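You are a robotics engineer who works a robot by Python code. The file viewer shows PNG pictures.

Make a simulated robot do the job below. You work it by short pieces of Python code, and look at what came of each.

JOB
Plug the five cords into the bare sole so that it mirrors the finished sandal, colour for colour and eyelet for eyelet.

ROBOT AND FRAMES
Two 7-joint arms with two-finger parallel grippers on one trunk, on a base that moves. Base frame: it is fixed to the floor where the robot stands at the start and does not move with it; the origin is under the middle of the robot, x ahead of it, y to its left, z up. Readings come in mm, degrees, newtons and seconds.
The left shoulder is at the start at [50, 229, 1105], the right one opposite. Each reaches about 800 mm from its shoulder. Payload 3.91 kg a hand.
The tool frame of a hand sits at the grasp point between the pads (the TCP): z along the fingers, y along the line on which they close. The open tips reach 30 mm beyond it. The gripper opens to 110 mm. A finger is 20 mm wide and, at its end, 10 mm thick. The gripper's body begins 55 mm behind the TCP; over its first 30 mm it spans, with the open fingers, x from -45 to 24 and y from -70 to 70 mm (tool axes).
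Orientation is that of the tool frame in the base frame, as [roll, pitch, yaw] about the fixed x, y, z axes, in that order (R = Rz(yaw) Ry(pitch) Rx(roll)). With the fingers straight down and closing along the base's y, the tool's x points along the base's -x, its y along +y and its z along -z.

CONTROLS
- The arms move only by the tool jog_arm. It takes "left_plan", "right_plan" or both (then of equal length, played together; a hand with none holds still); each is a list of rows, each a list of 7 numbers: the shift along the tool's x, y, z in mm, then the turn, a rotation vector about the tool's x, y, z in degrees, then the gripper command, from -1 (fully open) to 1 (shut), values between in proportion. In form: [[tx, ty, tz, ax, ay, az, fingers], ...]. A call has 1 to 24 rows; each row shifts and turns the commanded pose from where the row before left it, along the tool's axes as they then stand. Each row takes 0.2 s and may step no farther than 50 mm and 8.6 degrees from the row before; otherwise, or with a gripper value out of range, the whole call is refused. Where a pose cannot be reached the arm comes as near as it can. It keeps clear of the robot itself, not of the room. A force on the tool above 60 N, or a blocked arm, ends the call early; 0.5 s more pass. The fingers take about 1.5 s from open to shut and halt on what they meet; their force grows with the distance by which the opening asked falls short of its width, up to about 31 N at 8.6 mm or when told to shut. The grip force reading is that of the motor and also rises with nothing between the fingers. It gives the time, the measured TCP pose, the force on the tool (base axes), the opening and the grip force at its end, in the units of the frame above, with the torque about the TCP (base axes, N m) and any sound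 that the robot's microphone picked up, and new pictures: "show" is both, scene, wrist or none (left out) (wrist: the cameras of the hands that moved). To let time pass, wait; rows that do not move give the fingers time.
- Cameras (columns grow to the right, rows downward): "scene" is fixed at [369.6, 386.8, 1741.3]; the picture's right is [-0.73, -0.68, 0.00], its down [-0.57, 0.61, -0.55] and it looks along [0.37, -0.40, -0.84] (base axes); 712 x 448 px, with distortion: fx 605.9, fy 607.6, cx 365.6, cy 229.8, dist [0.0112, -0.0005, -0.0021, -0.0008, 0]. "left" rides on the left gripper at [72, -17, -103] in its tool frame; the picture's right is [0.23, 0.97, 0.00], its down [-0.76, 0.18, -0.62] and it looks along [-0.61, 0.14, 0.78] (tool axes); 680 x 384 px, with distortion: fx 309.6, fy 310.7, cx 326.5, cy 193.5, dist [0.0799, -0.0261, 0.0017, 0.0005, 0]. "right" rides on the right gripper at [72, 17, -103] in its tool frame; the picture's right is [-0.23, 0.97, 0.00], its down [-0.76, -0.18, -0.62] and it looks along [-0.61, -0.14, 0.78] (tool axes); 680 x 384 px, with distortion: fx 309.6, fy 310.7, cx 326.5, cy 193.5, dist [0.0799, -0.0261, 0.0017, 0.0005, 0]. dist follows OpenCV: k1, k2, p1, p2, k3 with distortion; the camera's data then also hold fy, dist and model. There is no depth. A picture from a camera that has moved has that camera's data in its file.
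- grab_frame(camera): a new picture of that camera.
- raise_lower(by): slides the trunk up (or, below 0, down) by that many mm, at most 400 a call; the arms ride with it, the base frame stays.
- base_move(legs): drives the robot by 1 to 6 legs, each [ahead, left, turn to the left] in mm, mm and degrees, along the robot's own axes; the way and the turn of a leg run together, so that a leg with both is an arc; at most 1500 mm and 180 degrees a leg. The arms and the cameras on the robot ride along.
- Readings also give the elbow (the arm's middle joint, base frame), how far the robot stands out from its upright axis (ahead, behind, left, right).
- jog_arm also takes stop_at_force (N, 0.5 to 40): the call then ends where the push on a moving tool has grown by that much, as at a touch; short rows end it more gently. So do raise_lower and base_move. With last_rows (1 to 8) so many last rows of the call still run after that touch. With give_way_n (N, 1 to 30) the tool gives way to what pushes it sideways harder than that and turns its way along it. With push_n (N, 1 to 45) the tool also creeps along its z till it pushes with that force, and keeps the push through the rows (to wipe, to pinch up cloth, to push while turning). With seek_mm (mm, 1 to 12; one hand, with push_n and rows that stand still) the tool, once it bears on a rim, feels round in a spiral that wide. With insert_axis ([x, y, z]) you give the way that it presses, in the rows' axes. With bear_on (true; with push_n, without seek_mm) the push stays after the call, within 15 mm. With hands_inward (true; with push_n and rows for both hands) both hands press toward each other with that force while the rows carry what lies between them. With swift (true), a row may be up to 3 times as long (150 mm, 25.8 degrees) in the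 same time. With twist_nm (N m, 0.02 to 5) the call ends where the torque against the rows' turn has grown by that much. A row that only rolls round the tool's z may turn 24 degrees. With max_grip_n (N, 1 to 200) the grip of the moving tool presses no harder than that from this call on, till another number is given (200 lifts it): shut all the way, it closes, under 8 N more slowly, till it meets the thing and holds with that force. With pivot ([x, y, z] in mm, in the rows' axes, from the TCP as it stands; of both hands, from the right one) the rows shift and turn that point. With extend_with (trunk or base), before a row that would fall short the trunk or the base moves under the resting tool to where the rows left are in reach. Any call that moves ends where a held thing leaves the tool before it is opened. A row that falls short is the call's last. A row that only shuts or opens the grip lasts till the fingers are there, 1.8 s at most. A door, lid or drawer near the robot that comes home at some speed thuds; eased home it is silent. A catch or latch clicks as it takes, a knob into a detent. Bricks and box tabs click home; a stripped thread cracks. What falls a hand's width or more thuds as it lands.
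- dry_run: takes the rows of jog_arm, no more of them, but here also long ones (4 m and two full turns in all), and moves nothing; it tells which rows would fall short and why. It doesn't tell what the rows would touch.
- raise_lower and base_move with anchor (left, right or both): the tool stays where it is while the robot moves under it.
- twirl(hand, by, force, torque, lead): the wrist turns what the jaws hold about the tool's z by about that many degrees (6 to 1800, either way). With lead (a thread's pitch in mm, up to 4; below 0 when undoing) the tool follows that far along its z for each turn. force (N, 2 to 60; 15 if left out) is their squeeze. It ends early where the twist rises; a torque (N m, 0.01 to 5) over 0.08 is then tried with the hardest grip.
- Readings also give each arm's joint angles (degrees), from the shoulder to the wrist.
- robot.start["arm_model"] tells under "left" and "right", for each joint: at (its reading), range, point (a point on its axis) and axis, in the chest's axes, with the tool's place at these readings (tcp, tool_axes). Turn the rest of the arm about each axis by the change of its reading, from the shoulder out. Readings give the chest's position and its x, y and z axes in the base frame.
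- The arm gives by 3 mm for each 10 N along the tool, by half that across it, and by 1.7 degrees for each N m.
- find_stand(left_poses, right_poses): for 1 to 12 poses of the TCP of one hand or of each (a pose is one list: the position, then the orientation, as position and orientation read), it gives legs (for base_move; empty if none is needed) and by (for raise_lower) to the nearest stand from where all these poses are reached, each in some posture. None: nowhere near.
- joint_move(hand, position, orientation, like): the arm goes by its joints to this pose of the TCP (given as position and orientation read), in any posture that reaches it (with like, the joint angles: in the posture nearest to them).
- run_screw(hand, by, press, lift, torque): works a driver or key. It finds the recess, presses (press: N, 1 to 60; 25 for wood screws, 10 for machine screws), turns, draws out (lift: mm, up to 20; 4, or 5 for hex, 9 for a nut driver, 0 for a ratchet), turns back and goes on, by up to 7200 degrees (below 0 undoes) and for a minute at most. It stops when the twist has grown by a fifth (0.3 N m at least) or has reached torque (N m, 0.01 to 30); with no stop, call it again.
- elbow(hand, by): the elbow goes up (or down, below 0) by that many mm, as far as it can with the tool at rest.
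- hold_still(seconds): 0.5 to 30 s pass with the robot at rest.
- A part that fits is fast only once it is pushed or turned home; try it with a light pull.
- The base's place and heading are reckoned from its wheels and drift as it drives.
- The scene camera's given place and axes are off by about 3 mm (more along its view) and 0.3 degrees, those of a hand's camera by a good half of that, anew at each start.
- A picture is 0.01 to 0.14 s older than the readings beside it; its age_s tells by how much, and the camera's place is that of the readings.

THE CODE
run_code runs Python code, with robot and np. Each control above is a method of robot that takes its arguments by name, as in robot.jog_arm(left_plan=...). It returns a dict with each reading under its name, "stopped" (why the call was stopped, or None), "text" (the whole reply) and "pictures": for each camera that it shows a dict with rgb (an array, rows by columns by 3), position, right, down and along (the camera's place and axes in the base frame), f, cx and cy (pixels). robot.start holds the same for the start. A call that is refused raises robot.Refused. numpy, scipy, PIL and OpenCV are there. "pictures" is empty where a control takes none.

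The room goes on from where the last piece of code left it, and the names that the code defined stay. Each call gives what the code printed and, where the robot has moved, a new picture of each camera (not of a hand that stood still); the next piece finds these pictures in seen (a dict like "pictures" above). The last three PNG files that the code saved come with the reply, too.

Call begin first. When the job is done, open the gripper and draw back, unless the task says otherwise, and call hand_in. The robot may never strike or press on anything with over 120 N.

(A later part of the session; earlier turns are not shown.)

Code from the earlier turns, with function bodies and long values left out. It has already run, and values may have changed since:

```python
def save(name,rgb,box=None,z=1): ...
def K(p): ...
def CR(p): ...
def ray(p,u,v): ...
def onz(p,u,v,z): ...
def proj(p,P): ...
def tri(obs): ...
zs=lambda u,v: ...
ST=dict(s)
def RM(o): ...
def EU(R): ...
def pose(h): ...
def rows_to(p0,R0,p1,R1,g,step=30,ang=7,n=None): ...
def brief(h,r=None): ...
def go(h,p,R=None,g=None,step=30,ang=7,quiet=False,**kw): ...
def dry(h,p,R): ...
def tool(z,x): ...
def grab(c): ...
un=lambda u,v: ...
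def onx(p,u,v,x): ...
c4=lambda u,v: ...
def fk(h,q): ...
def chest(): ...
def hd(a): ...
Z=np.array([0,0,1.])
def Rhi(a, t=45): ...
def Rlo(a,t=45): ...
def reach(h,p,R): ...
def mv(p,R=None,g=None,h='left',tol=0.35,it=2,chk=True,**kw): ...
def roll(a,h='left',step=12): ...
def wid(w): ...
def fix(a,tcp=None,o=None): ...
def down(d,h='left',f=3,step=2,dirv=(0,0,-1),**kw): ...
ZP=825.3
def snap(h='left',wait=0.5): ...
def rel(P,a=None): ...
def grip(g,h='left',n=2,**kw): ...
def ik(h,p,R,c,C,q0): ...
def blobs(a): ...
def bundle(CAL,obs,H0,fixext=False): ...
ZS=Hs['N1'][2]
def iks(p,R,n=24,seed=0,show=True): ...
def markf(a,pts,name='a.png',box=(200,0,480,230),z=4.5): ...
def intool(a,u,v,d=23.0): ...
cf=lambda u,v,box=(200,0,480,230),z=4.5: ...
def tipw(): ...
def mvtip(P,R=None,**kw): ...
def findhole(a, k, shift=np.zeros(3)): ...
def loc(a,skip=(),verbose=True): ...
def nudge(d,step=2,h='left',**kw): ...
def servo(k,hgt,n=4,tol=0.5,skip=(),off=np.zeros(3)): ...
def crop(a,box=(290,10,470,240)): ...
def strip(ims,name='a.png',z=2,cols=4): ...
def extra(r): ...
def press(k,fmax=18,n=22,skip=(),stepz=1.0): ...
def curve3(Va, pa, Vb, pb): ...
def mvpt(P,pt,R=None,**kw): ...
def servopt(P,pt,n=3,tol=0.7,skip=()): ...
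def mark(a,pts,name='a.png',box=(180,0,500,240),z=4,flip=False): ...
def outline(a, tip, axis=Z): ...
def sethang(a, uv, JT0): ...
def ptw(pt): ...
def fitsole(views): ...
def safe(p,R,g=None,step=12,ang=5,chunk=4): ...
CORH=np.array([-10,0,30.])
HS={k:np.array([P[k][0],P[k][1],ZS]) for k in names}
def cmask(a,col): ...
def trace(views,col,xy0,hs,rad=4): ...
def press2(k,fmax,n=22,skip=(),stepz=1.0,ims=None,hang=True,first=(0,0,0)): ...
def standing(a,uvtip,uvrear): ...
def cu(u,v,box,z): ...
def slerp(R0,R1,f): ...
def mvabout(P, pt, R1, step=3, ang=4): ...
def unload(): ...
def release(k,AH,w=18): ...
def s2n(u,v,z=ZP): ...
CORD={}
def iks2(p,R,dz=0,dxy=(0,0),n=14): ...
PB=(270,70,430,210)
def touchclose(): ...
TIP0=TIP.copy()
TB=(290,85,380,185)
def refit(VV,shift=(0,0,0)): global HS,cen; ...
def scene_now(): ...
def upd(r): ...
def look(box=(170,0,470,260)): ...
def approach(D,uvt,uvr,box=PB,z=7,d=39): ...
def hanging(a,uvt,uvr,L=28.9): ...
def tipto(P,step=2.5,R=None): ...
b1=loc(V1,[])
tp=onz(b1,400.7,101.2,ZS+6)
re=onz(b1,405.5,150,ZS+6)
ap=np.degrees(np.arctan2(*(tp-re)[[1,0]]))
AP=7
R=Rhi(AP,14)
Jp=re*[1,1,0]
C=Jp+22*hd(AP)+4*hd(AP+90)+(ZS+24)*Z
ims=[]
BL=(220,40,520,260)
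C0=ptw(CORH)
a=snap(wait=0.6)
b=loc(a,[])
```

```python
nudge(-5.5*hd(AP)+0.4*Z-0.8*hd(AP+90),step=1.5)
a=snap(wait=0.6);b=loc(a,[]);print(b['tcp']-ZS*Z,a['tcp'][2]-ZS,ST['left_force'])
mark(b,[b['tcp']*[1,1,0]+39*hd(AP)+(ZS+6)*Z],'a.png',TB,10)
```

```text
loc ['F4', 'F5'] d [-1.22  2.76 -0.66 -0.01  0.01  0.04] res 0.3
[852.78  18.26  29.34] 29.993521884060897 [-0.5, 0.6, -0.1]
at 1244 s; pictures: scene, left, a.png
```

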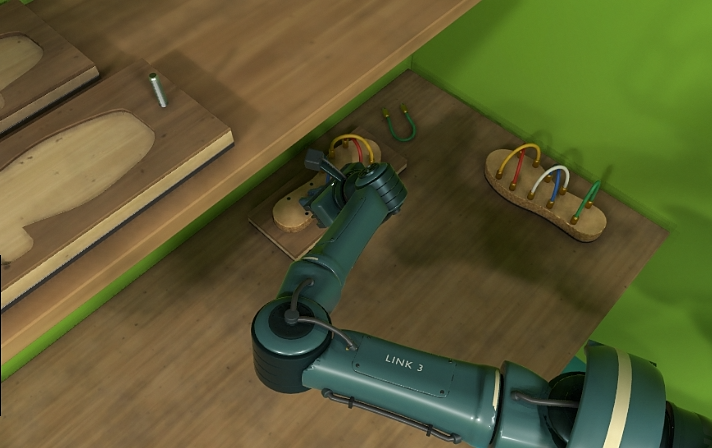

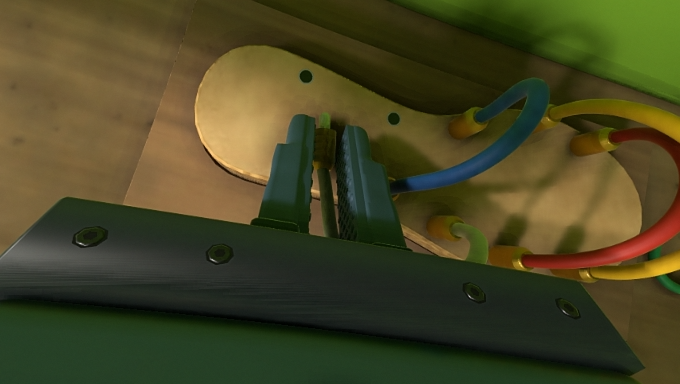

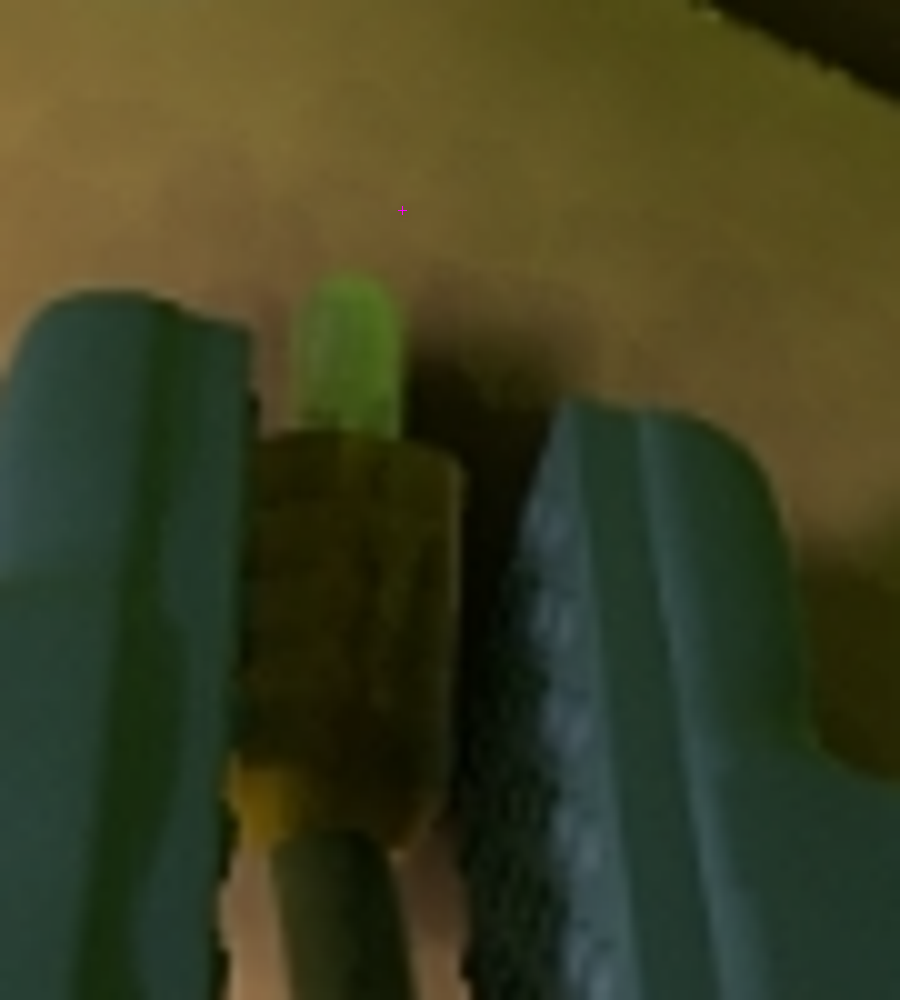

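```python
grip(1,n=3)
D1=snap(wait=0.6);b=loc(D1,[]);print(b['tcp'][2]-ZS-6,D1['tcp'][2]-ZS-6)
mark(D1,[D1['tcp']+D1['R']@TIP0],'b.png',TB,10)
JB=np.array([-11.2,0.5,21.8]);print(ptw(JB))
ims=[];BL=(120,0,560,260)
mvabout([868,20,ZS+22],JB,Rhi(3,42),step=2.5);look(BL)
mvabout([880,14,ZS+50],JB,Rhi(-6,36),step=3);a=look(BL)
save('a.png',np.hstack(ims),z=1.6)
```

```text
left t=1245 p [854.0, 15.5, 894.5] o [-179.8, -45.0, 7.0] F [0.3, 0.2, -0.6] w 10.7 30.8 q [85.3, 99.3, -100.0, 101.2, -139.0, 71.2, 91.7] el [604.7, 267.4, 1104.4]  
loc ['F4', 'F5'] d [-1.23  2.79 -0.64 -0.01  0.01  0.04] res 0.3
23.349052298421384 23.993521884060897
[861.49  15.99 871.16]
left t=1247 p [861.2, 20.5, 910.2] o [180.0, -41.8, 2.9] F [0.1, -0.4, -0.4] w 10.7 31.1 q [86.5, 101.7, -96.9, 99.8, -133.2, 68.6, 81.5] el [599.2, 277.7, 1107.1]  
  F [0.3, -0.1, 0.0] 10.7
left t=1250 p [875.9, 14.9, 940.4] o [179.8, -36.0, -6.0] F [-0.4, -0.5, -0.8] w 10.7 30.9 q [88.6, 101.6, -91.1, 93.5, -120.9, 67.6, 61.2] el [600.2, 278.6, 1105.2]  
  F [0.2, -0.3, -0.5] 10.7
at 1250 s; pictures: scene, left, b.png, a.png
```

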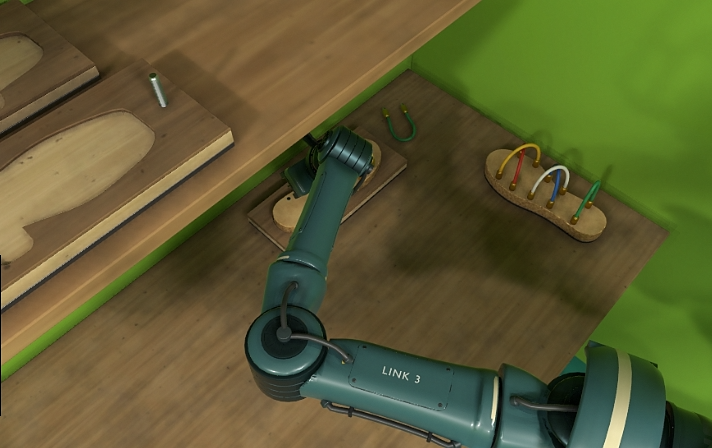

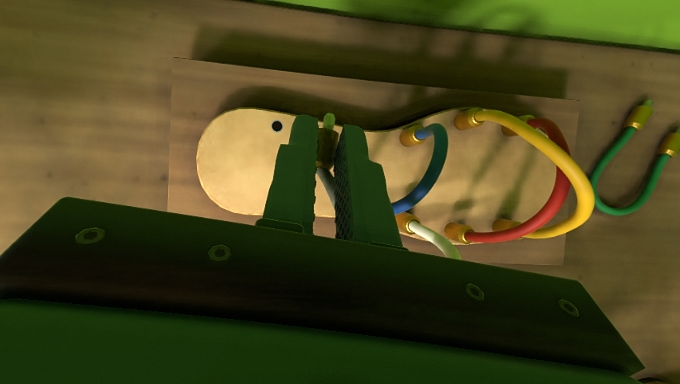

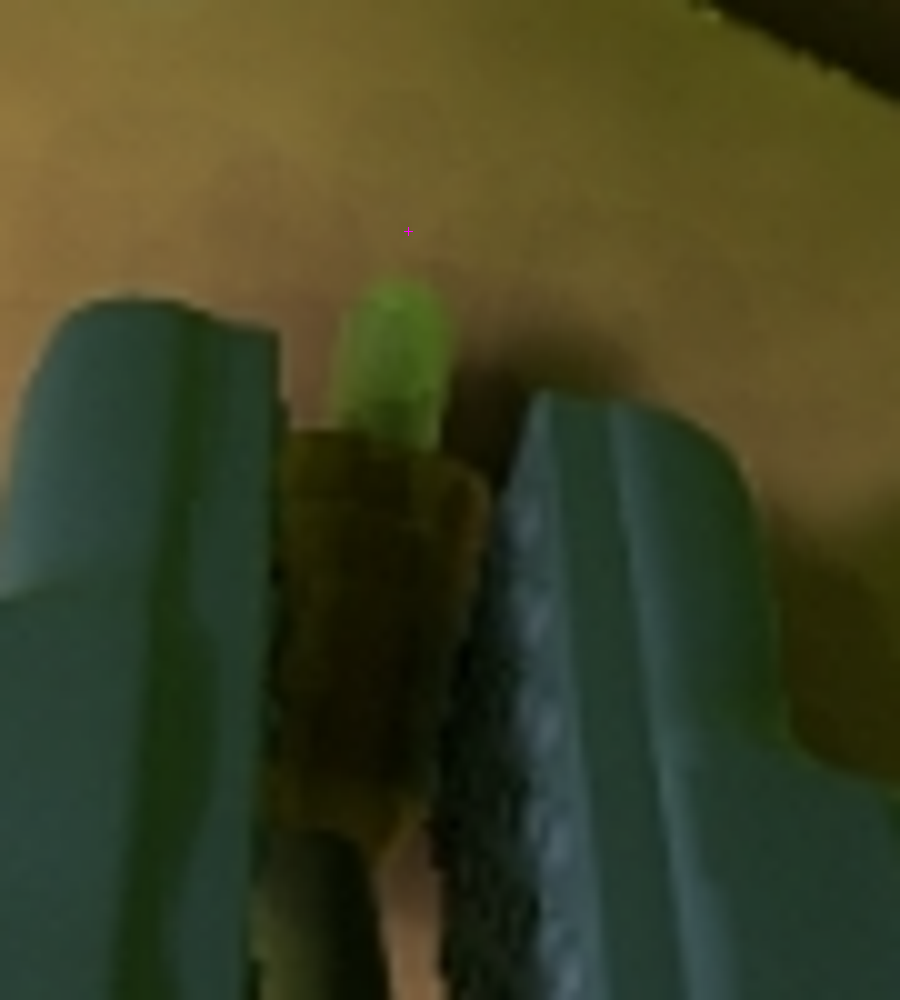

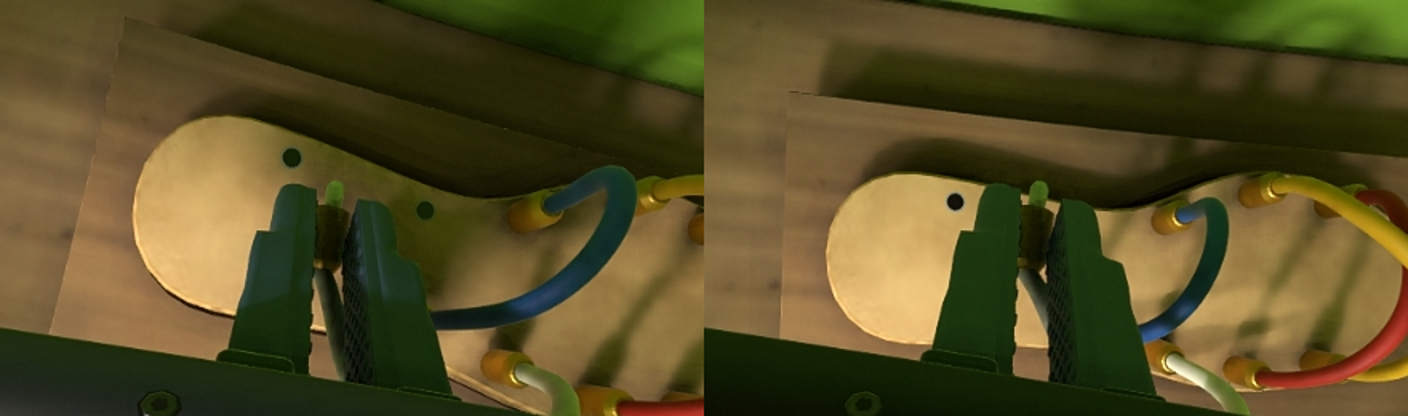

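```python
TIP=intool(D1,*cu(399,279,TB,10),d=23.4);print(TIP,(TIP[0]+TIP[2]-40)*.7071)
R0=Rhi(-6,36);R1=Rlo(-84);ims=[]
mvabout([885,10,ZS+56],JB,slerp(R0,R1,0.25),step=3);look(BL)
mvabout([889,7,ZS+55],JB,slerp(R0,R1,0.5),step=3);look(BL)
mvabout([893,3,ZS+52],JB,slerp(R0,R1,0.75),step=3);look(BL)
mvabout([896,-2,ZS+43],JB,R1,step=3);a=look(BL);b=loc(a,[])
save('a.png',np.vstack([np.hstack(ims[:2]),np.hstack(ims[2:])]),z=1.6)
mark(a,[a['tcp']+a['R']@TIP],'b.png',TB,10)
```

```text
[ 8.61  0.62 41.7 ] 7.288511522749757
left t=1252 p [887.3, 18.5, 941.2] o [164.9, -17.8, 21.9] F [0.3, 0.0, -1.2] w 10.7 31.1 q [90.8, 98.1, -88.6, 79.6, -102.6, 72.2, 71.1] el [610.6, 261.3, 1108.7]  
  F [-0.2, -0.6, -1.0] 10.7
left t=1255 p [892.7, 21.1, 939.7] o [160.0, 4.4, 43.3] F [-0.4, -0.4, -1.1] w 10.7 30.8 q [91.3, 96.3, -88.7, 66.9, -84.2, 73.0, 82.2] el [612.6, 251.7, 1107.3]  
  F [0.2, 0.5, -0.6] 10.7
left t=1258 p [895.4, 22.3, 930.7] o [163.6, 26.1, 65.5] F [-0.5, -1.3, -0.7] w 10.7 31.1 q [89.7, 96.6, -92.1, 58.7, -64.0, 69.2, 94.8] el [612.0, 253.5, 1106.3]  
  F [-0.1, -0.3, 0.1] 10.7
left t=1260 p [893.6, 22.3, 915.0] o [-180.0, 45.0, 96.1] F [0.4, 0.3, 0.3] w 10.7 31.2 q [88.1, 99.6, -100.4, 57.6, -39.6, 60.5, 106.3] el [603.6, 264.8, 1099.6]  
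  F [0.4, -0.6, -1.5] 10.7
loc ['F4', 'F5'] d [-1.46  0.66 -0.71 -0.05  0.01  0.05] res 0.7
at 1260 s; pictures: scene, left, a.png, b.png
```

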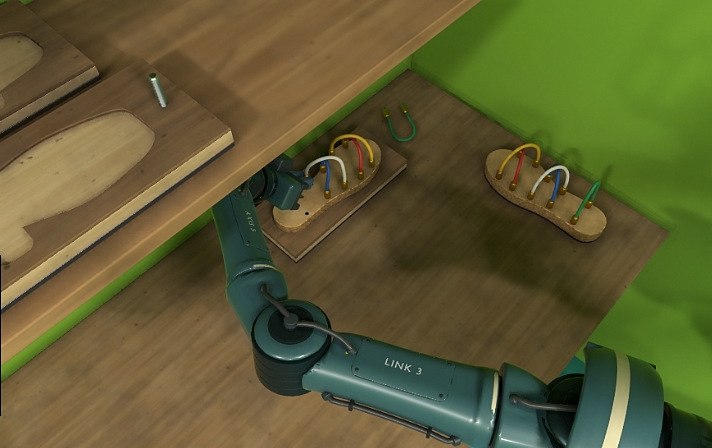

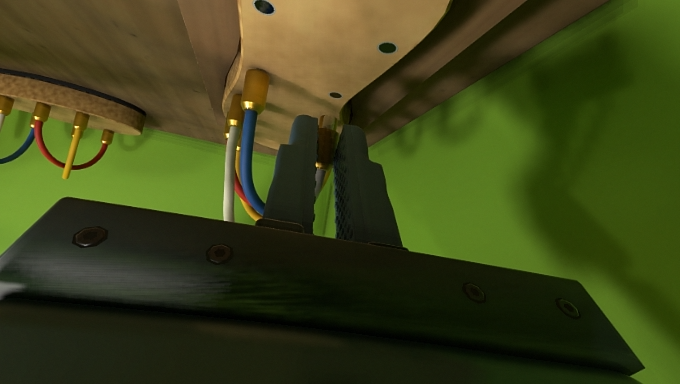

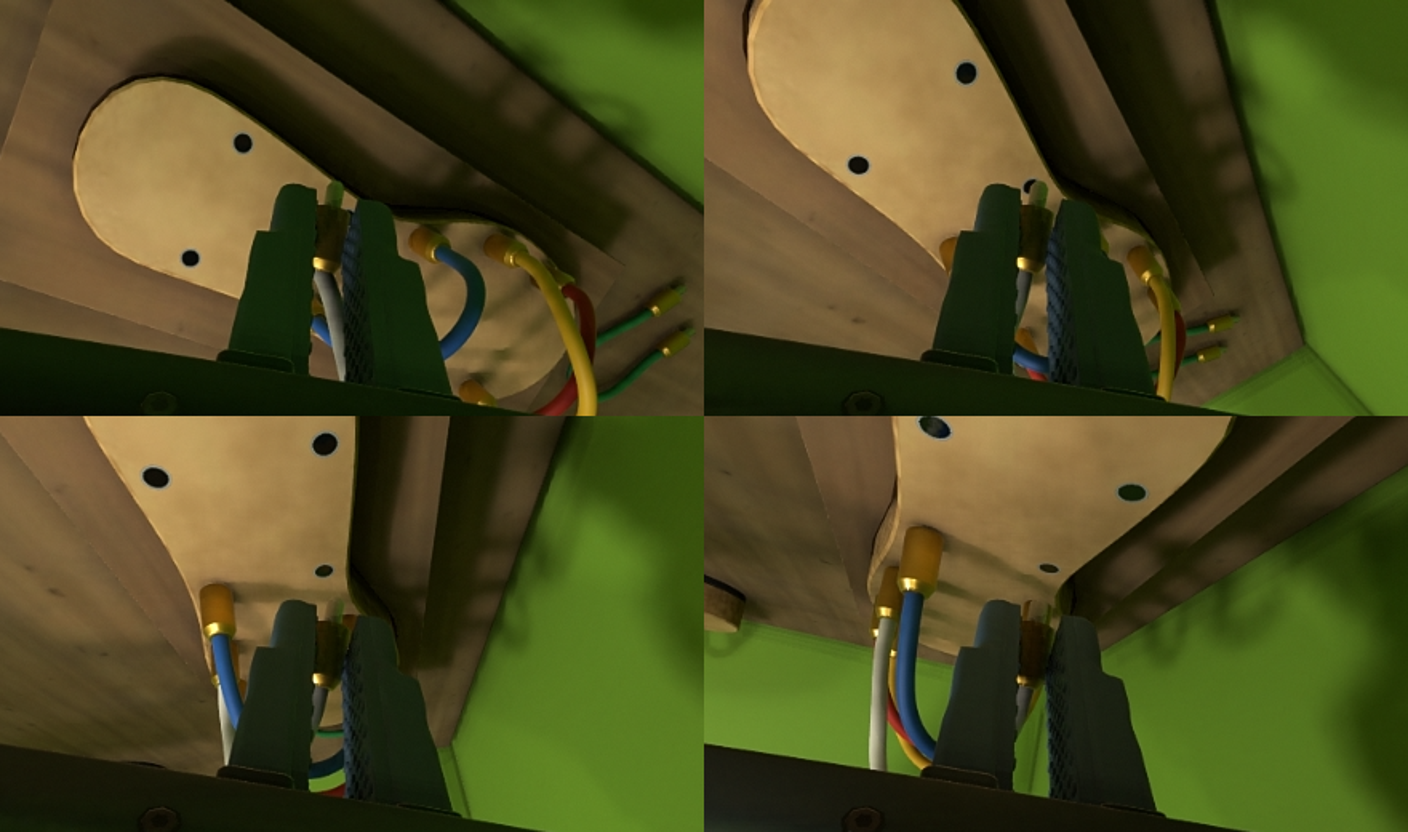

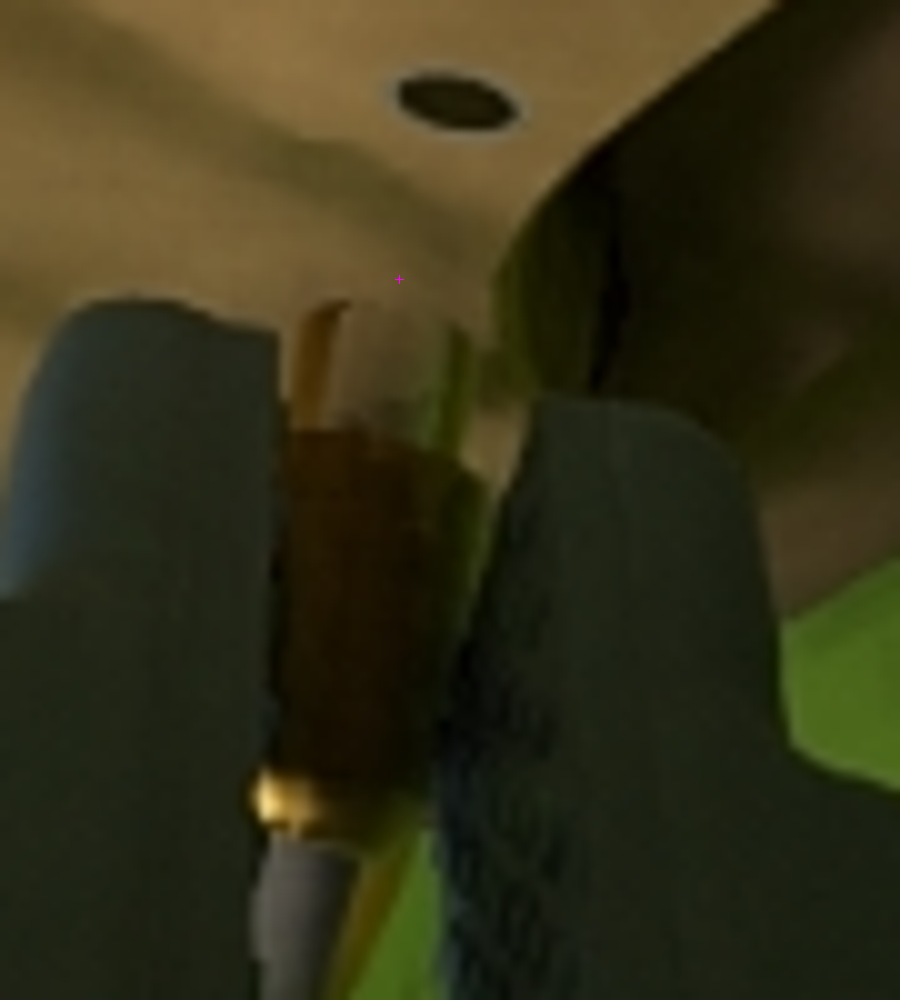

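```python
AH=-84
mvabout(HS['F4']+7*Z,TIP,Rlo(AH),step=2)
b=servo('F4',3)
markf(b,[b['tcp']+b['R']@TIP,HS['F4']],'b.png',(295,70,365,150),12)
b,ims,sn=press2('F4',4,n=10,hang=False);print(sn)
strip(ims[-8:],'a.png')
```

```text
left t=1262 p [894.9, 13.0, 907.0] o [-180.0, 45.0, 96.0] F [0.2, -0.3, -0.5] w 10.7 30.8 q [87.6, 97.9, -101.7, 56.7, -37.9, 59.1, 105.6] el [606.7, 261.1, 1098.4]  
loc ['F4', 'F5'] d [-1.09 -0.42  0.03 -0.04  0.01  0.06] res 0.5
err [ 2.4  -0.61 -4.06] F [0.2, 0.1, -0.3]
loc ['F4', 'F5'] d [-1.83  1.33 -0.05 -0.05  0.01  0.01] res 0.6
err [ 0.86 -0.55  1.  ] F [1.0, -0.8, 0.2]
loc ['F4', 'F5', 'N5'] d [-1.68  0.27 -0.48 -0.01  0.05  0.06] res 0.4
err [ 0.42 -0.41 -0.34] F [-0.8, 0.1, 0.3]
loc ['F4', 'F5', 'N5'] d [-1.49  0.91  0.19  0.01  0.07  0.04] res 0.3
err [-0.26  0.43 -0.2 ] F [-1.0, -0.3, -0.3]
loc ['F4', 'F5', 'N5'] d [-1.54  0.83  0.2   0.01  0.06  0.06] res 0.3
err [-0.32  0.31 -0.21] F [0.6, 0.4, -0.1]
0 [ 1.58 -1.23  1.13] [0.6, -0.5, 0.2] 10.7 []
1 [ 1.59 -1.22  0.09] [0.7, -0.3, 1.4] 10.7 []
2 [ 1.58 -1.55 -1.08] [0.6, 0.1, 0.5] 10.7 []
3 [ 0.08 -1.34 -1.34] [-1.2, -0.7, 0.5] 10.7 []
no holes
4 [ 2.7  -0.82 -1.24] [-2.3, -1.4, 0.8] 10.7 []
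5 [-0.18 -0.29 -2.32] [-2.9, -1.8, 2.6] 10.7 []
False
at 1273 s; pictures: scene, left, b.png, a.png
```

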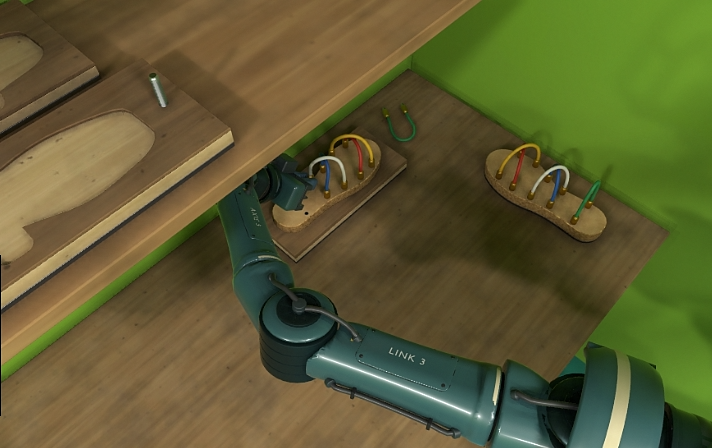

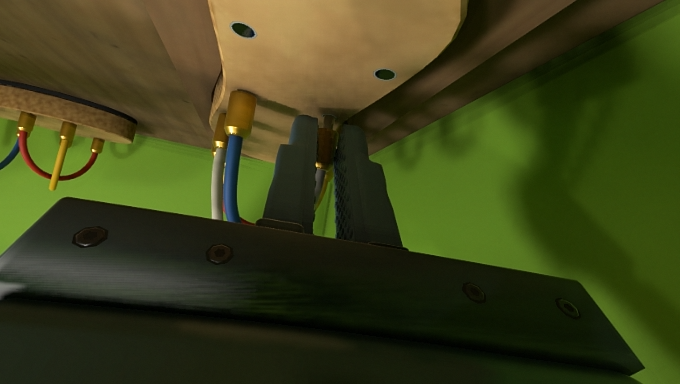

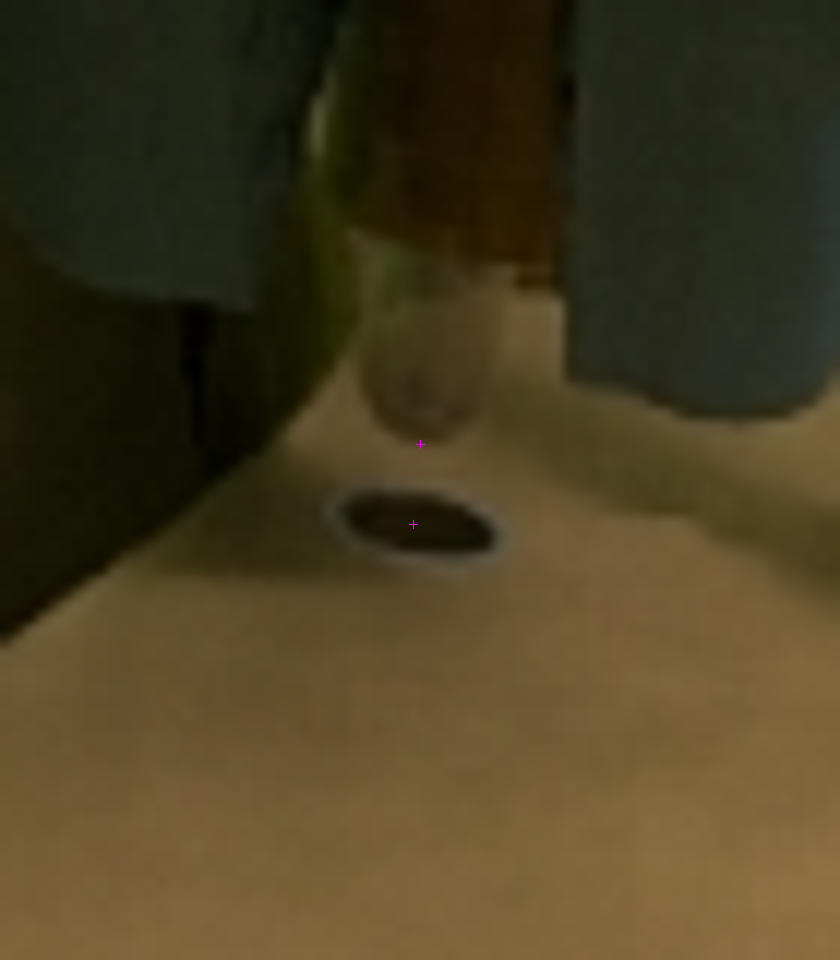

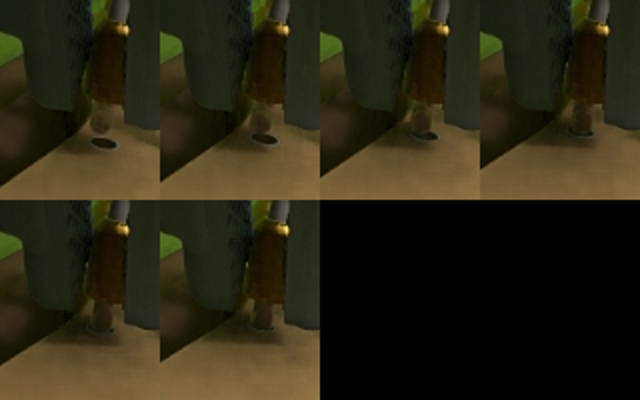

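```python
b,ims,sn=press2('F4',17,n=18,hang=False,first=(-0.8,-0.2,0));print(sn)
strip(ims[-8:],'a.png')
```

```text
0 [-0.2  -0.85 -3.33] [1.5, -0.1, 3.6] 10.7 []
1 [-0.19 -0.83 -3.75] [0.6, 0.4, 5.4] 10.7 []
2 [-0.09 -0.92 -3.86] [-0.5, -0.9, 5.0] 10.7 []
3 [ 0.01 -1.27 -4.91] [0.4, 0.6, 7.6] 10.7 []
4 [-0.34 -0.45 -4.77] [0.2, 0.1, 8.9] 10.7 []
no holes
5 [ 2.38 -0.24 -4.39] [0.2, 0.8, 8.7] 10.7 []
no holes
6 [ 2.27 -0.29 -4.71] [-0.6, -0.9, 10.3] 10.7 []
no holes
7 [ 3.11 -0.86 -5.06] [-2.0, -1.1, 12.1] 10.7 []
no holes
8 [ 3.1  -0.88 -5.22] [-0.6, -0.7, 12.3] 10.7 []
9 [-0.42 -0.36 -6.2 ] [1.2, -1.0, 13.6] 10.7 []
10 [ 0.26 -1.44 -7.99] [0.4, -1.4, 14.2] 10.7 []
11 [ 0.29 -1.39 -7.96] [0.7, -0.8, 16.4] 10.7 []
12 [ 0.25 -1.37 -8.02] [2.2, -1.6, 17.7] 10.7 []
False
at 1287 s; pictures: scene, left, a.png
```

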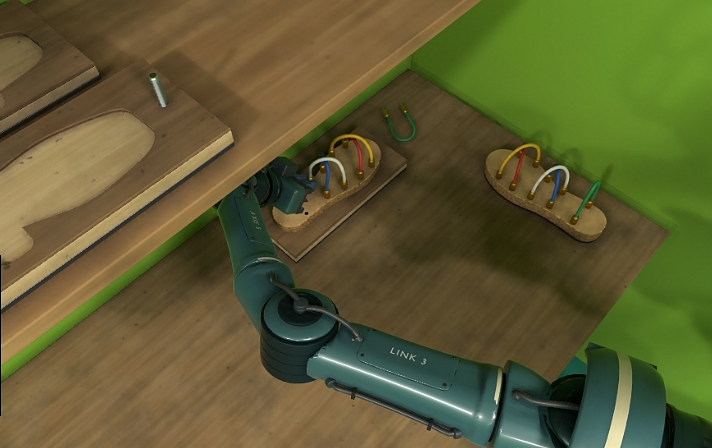

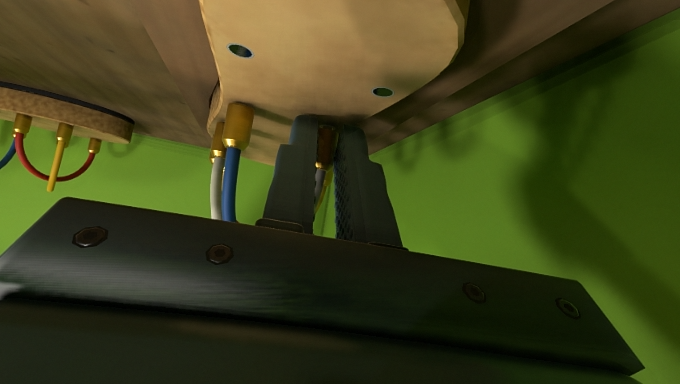

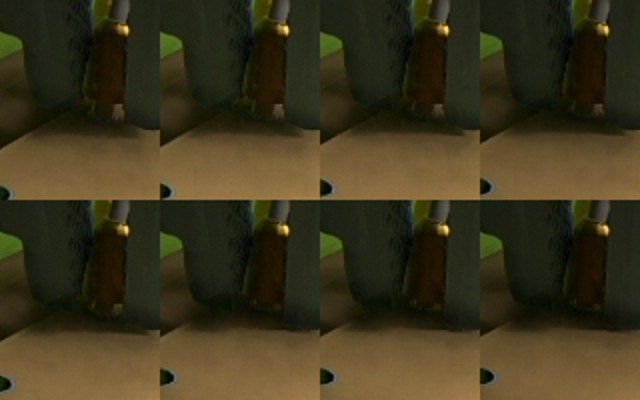

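```python
unload();grip(wid(16),n=3)
F=upd(robot.hold_still(seconds=0.5))['left_force'];print(F)
nudge([0,0,3.5+0.45*max(0,F[2])],step=1.5)
a=snap(wait=0.6);b=loc(a,['F4']);print(b['tcp']+b['R']@TIP-HS['F4'],ST['left_force'])
markf(b,[HS['F4']],'b.png',(295,100,365,180),12)
grip(wid(13),n=2);grip(1,n=3)
b,ims,sn=press2('F4',19,n=14,hang=False);print(sn)
strip(ims[-4:],'a.png')
```

```text
unloaded [-0.9 -1.4  3.5]
left t=1294 p [898.3, 11.2, 892.5] o [179.9, 45.2, 96.0] F [-0.4, 0.1, 0.8] w 15.3 0.1 q [85.8, 96.4, -104.2, 54.7, -32.7, 57.6, 101.7] el [613.5, 251.1, 1096.7]  
[-0.2, 0.0, 0.3]
loc ['F5', 'N5'] d [-1.81  0.64  0.04  0.    0.07  0.04] res 0.4
[-0.44 -0.06 -5.39] [-0.1, -0.8, 0.4]
left t=1296 p [897.6, 11.2, 894.7] o [-179.6, 44.9, 96.3] F [-0.8, -0.2, -0.3] w 12.8 0.1 q [85.8, 96.3, -103.5, 54.5, -33.8, 58.3, 102.7] el [609.1, 251.0, 1100.1]  
left t=1297 p [897.5, 11.2, 894.7] o [-179.7, 45.1, 96.3] F [0.3, 1.2, 0.7] w 10.6 31.1 q [85.8, 96.3, -103.5, 54.5, -33.8, 58.3, 102.7] el [609.1, 251.0, 1100.1]  
0 [-0.51 -0.03 -5.34] [2.1, -0.5, 2.1] 10.6 []
1 [-0.48 -0.04 -5.34] [1.9, -0.3, 4.1] 10.6 []
2 [-0.35  0.   -5.45] [0.2, -1.0, 6.7] 10.6 []
3 [-0.32  0.04 -5.36] [-0.6, -0.4, 8.5] 10.6 []
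4 [-0.31  0.02 -5.37] [0.0, 0.1, 9.1] 10.6 []
no holes
5 [ 2.03  1.15 -6.05] [-0.9, -0.5, 10.0] 10.6 []
   >>> heard: snap
6 [-0.23 -0.05 -7.02] [-1.9, 0.1, 10.4] 10.6 ['heard: snap']
True
at 1305 s; pictures: scene, b.png, a.png
```

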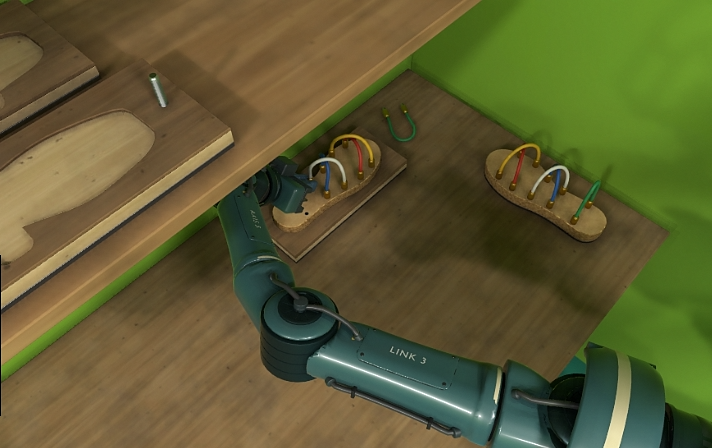

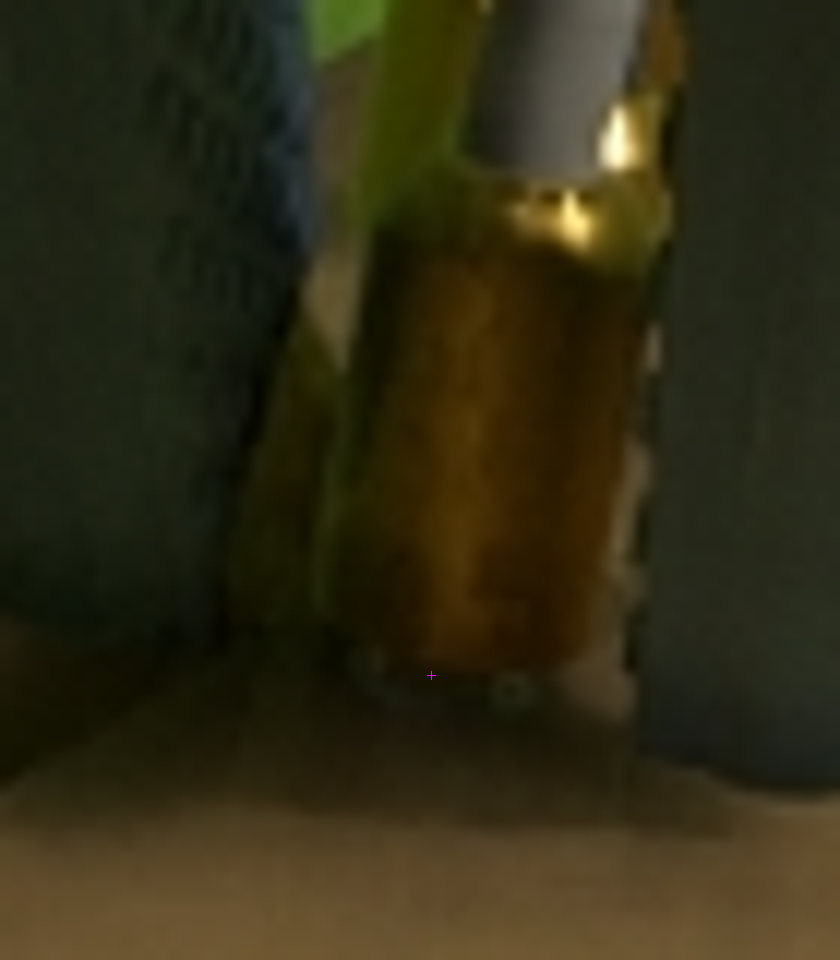

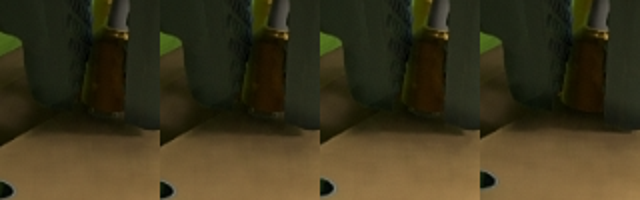

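```python
release('F4',AH,w=19);nudge(-25*hd(AH)+30*Z,step=6);grip(wid(70),n=3)
a=snap(wait=0.6);b=loc(a,[]);markf(b,[HS[k] for k in('N3','F4')],'b.png',(180,0,440,240),4)
safe([810,90,1000],Rlo(-74),g=wid(26))
roll(180)
safe([800,-40,1030],Rhi(-45))
safe([860,-190,1000],Rhi(-28))
G1=snap(wait=0.7);mark(G1,[CORD['green'][0]+[-2,4,0],CORD['green'][1]+[-2,4,0]],'a.png',(200,0,480,200),4)
```

```text
unloaded [ 0.3 -2.2  3.1]
left t=1310 p [897.4, 11.8, 891.6] o [-179.8, 45.4, 96.2] F [0.1, -0.3, 0.3] w 18.8 0.0 q [85.3, 96.4, -103.9, 54.7, -32.4, 57.8, 101.7] el [613.8, 252.0, 1098.3]  
left t=1317 p [892.2, 74.2, 934.9] o [-179.9, 44.9, 96.2] F [0.4, -0.4, 0.9] w 70.1 0.0 q [83.1, 104.5, -93.9, 56.6, -38.8, 66.2, 103.5] el [588.8, 289.6, 1105.9]  
loc ['F5', 'N5'] d [-1.97 -0.47 -0.54 -0.    0.03 -0.  ] res 0.2
left t=1320 p [810.9, 90.5, 999.1] o [-179.9, 44.9, 105.8] F [0.4, -0.2, -0.6] w 26.5 0.1 q [79.2, 125.8, -82.4, 91.1, -50.5, 56.3, 129.1] el [516.4, 370.3, 1138.9]  
left t=1324 p [808.7, 89.5, 999.5] o [-179.7, -45.1, -74.3] F [-0.8, 0.6, -0.2] w 26.5 0.1 q [108.1, 124.8, -89.3, 91.5, -71.0, 71.0, -41.6] el [519.5, 359.9, 1053.5]  
left t=1328 p [799.4, -41.4, 1032.5] o [179.3, -45.0, -44.5] F [0.3, -0.2, 0.5] w 26.5 0.0 q [96.6, 110.5, -83.0, 108.9, -105.0, 61.3, 24.5] el [576.1, 316.4, 1095.9]  
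left t=1332 p [861.4, -187.9, 997.1] o [-179.8, -45.1, -28.4] F [-0.2, 0.1, 0.4] w 26.5 0.1 q [89.2, 78.1, -83.9, 83.2, -124.8, 64.4, 51.6] el [639.7, 157.1, 1104.9]
at 1333 s; pictures: scene, left, b.png, a.png
```

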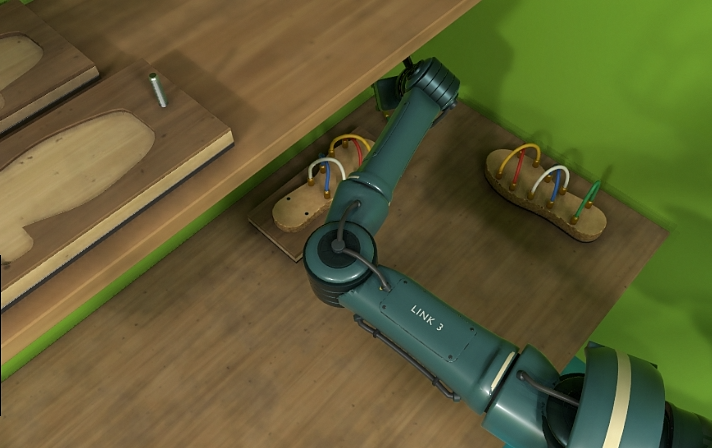

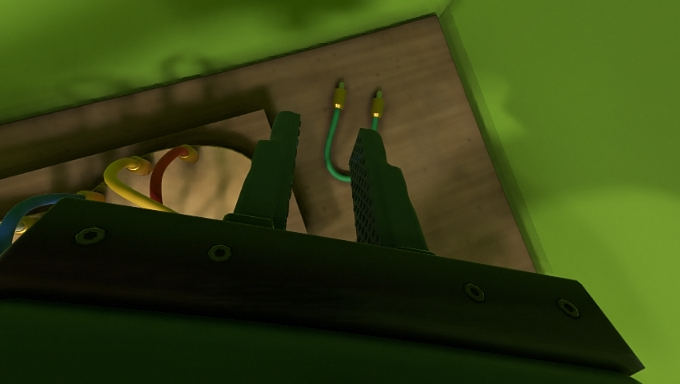

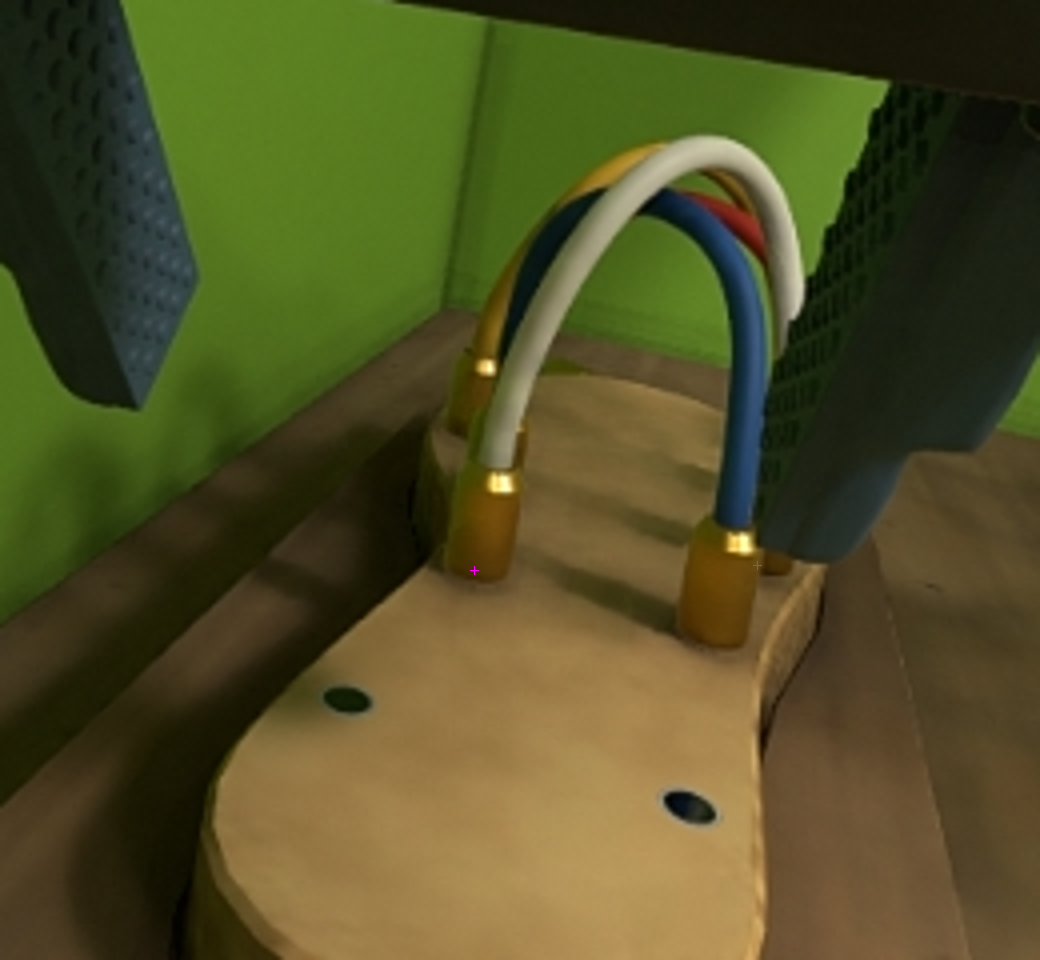

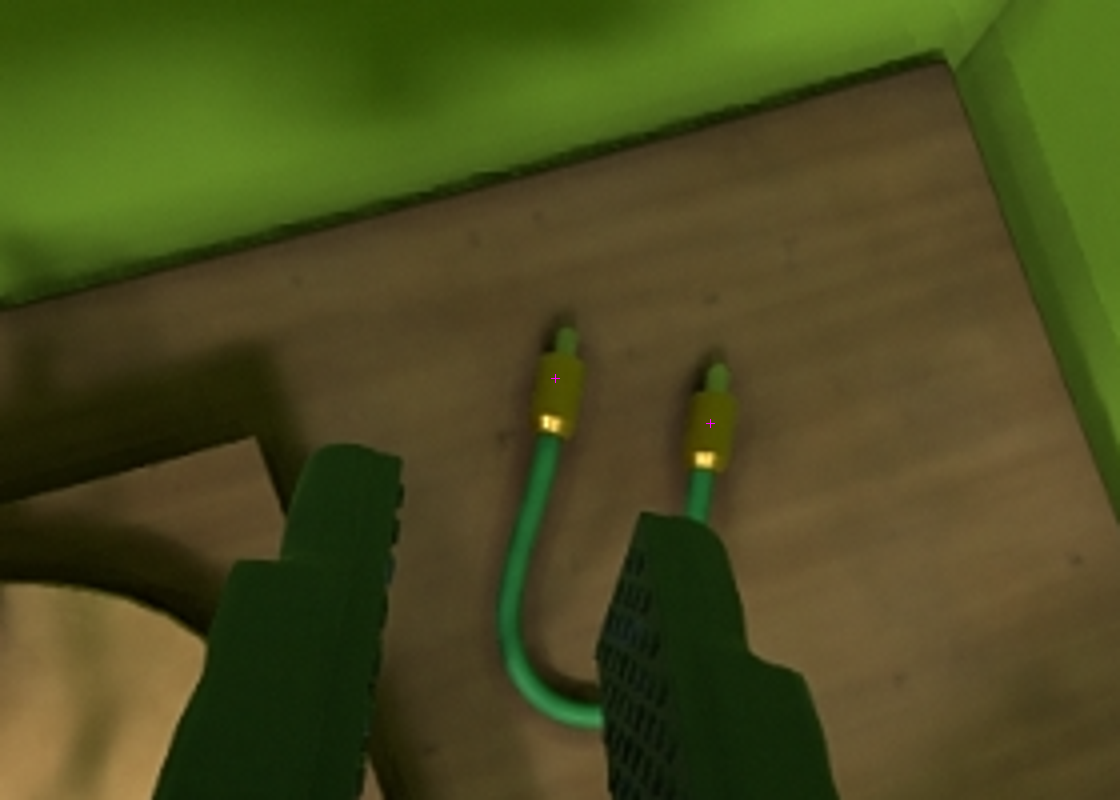

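```python
bx=(200,0,480,200)
tp=onz(G1,*cu(568,326,bx,4),ZP);re=onz(G1,*cu(550,436,bx,4),ZP);a0=np.degrees(np.arctan2(*(tp-re)[[1,0]]));print(tp,re,np.linalg.norm(tp-re),a0)
toe=[onz(G1,*cu(u,v,bx,4),ZS) for u,v in((40,582),(130,598),(205,636))];print(toe)
T=(tp-39*hd(a0))*[1,1,0]+848.5*Z;R=Rhi(a0);print(reach('left',T,R))
obs={'toe':np.array([885,-152,ZS]),'N1top':HS['N1']+20*Z,'N1leg':HS['N1']+[3,-3,60],'ytop':np.array([875,-110,ZS+80]),'rtop':np.array([885,-115,ZS+65]),'F1leg':HS['F1']+[-5,-3,45]}
for k,v in obs.items(): print(k,(R.T@(v-T)).round())
safe(T-4*hd(a0)+90*Z,R,step=8)
safe(T+32*Z,R,step=6)
D=snap();mark(D,[tp,re],'a.png',PB,7)
```

```text
[ 964.07 -269.55  825.3 ] [ 938.66 -255.99  825.3 ] 28.805557755545195 -28.090776094949515
[array([ 925.24, -134.07,  864.51]), array([ 917.43, -149.44,  864.51]), array([ 905.9 , -161.06,  864.51])]
True
toe [-50. -66. -72.]
N1top [ -68.  -81. -119.]
N1leg [ -37.  -79. -144.]
ytop [ -13.  -99. -149.]
rtop [ -16.  -99. -130.]
F1leg [ -10. -109.  -97.]
left t=1337 p [925.8, -248.9, 940.2] o [-179.9, -45.0, -28.4] F [0.1, -0.9, -0.6] w 26.5 0.1 q [83.3, 59.8, -85.2, 49.8, -119.7, 49.8, 40.9] el [630.1, 55.4, 1089.1]  
left t=1340 p [929.0, -251.2, 880.3] o [-179.9, -45.0, -28.4] F [0.9, -0.2, -0.5] w 26.5 0.1 q [76.6, 56.3, -85.4, 43.7, -119.4, 42.3, 42.3] el [625.4, 43.5, 1066.7]
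at 1341 s; pictures: scene, left, a.png
```

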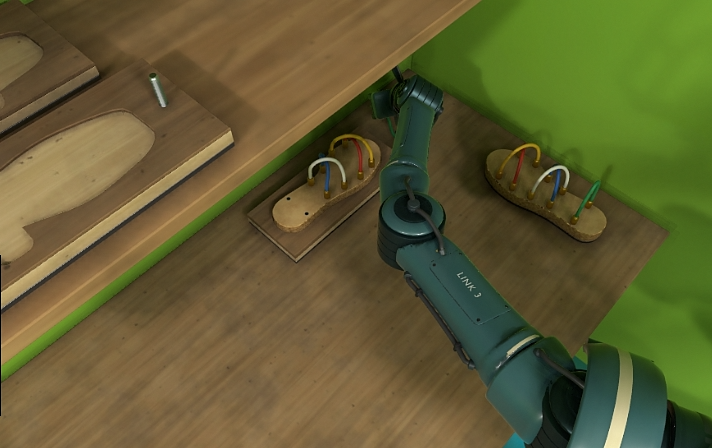

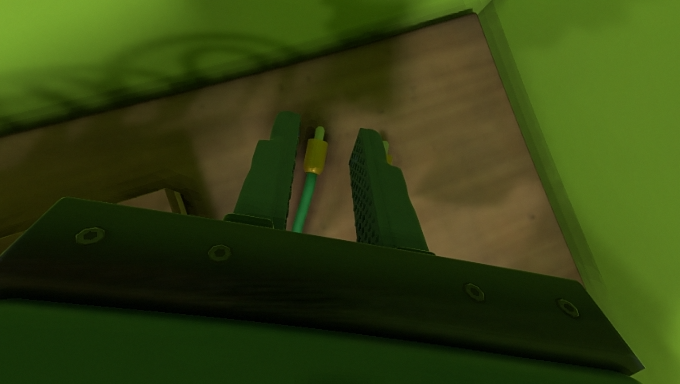

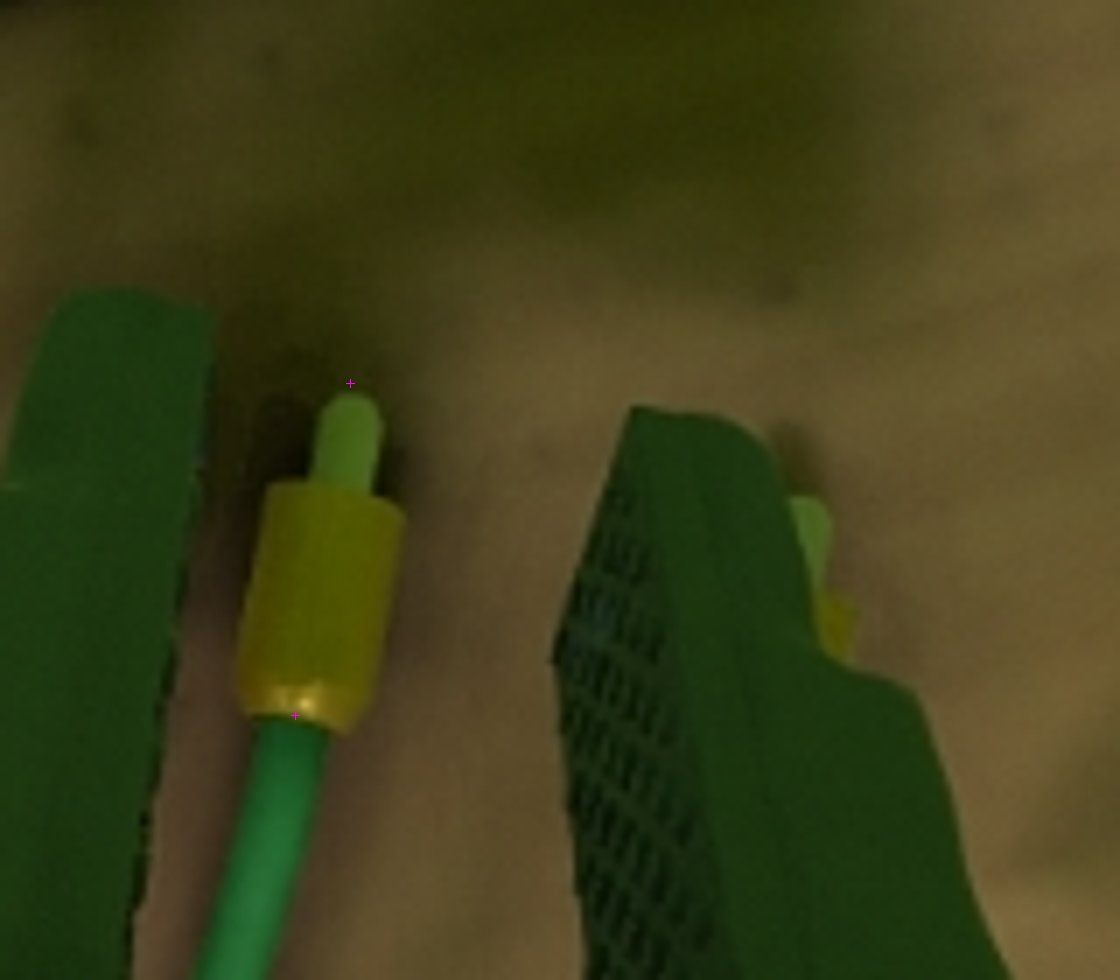

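```python
AP,D=approach(D,(354,391),(292,726),d=38.8);print(ST['left_force'])
```

```text
[ 963.36 -269.62  825.3 ] [ 937.91 -255.44  825.3 ] 29.137953168630375 -29.124073470101152
left t=1342 p [930.1, -251.4, 860.3] o [-179.9, -45.0, -28.8] F [0.0, -0.1, 0.4] w 26.5 0.0 q [74.2, 54.8, -85.2, 40.7, -118.3, 39.3, 41.2] el [622.8, 38.3, 1058.5]  
left t=1343 p [929.4, -250.4, 852.5] o [-179.7, -44.9, -29.3] F [-0.4, 0.4, 0.4] w 26.5 0.1 q [73.3, 54.8, -85.1, 40.5, -118.0, 38.3, 40.9] el [624.4, 40.4, 1054.7]  
[0.9, -0.6, -0.4]
at 1344 s; pictures: scene, left, a.png
```

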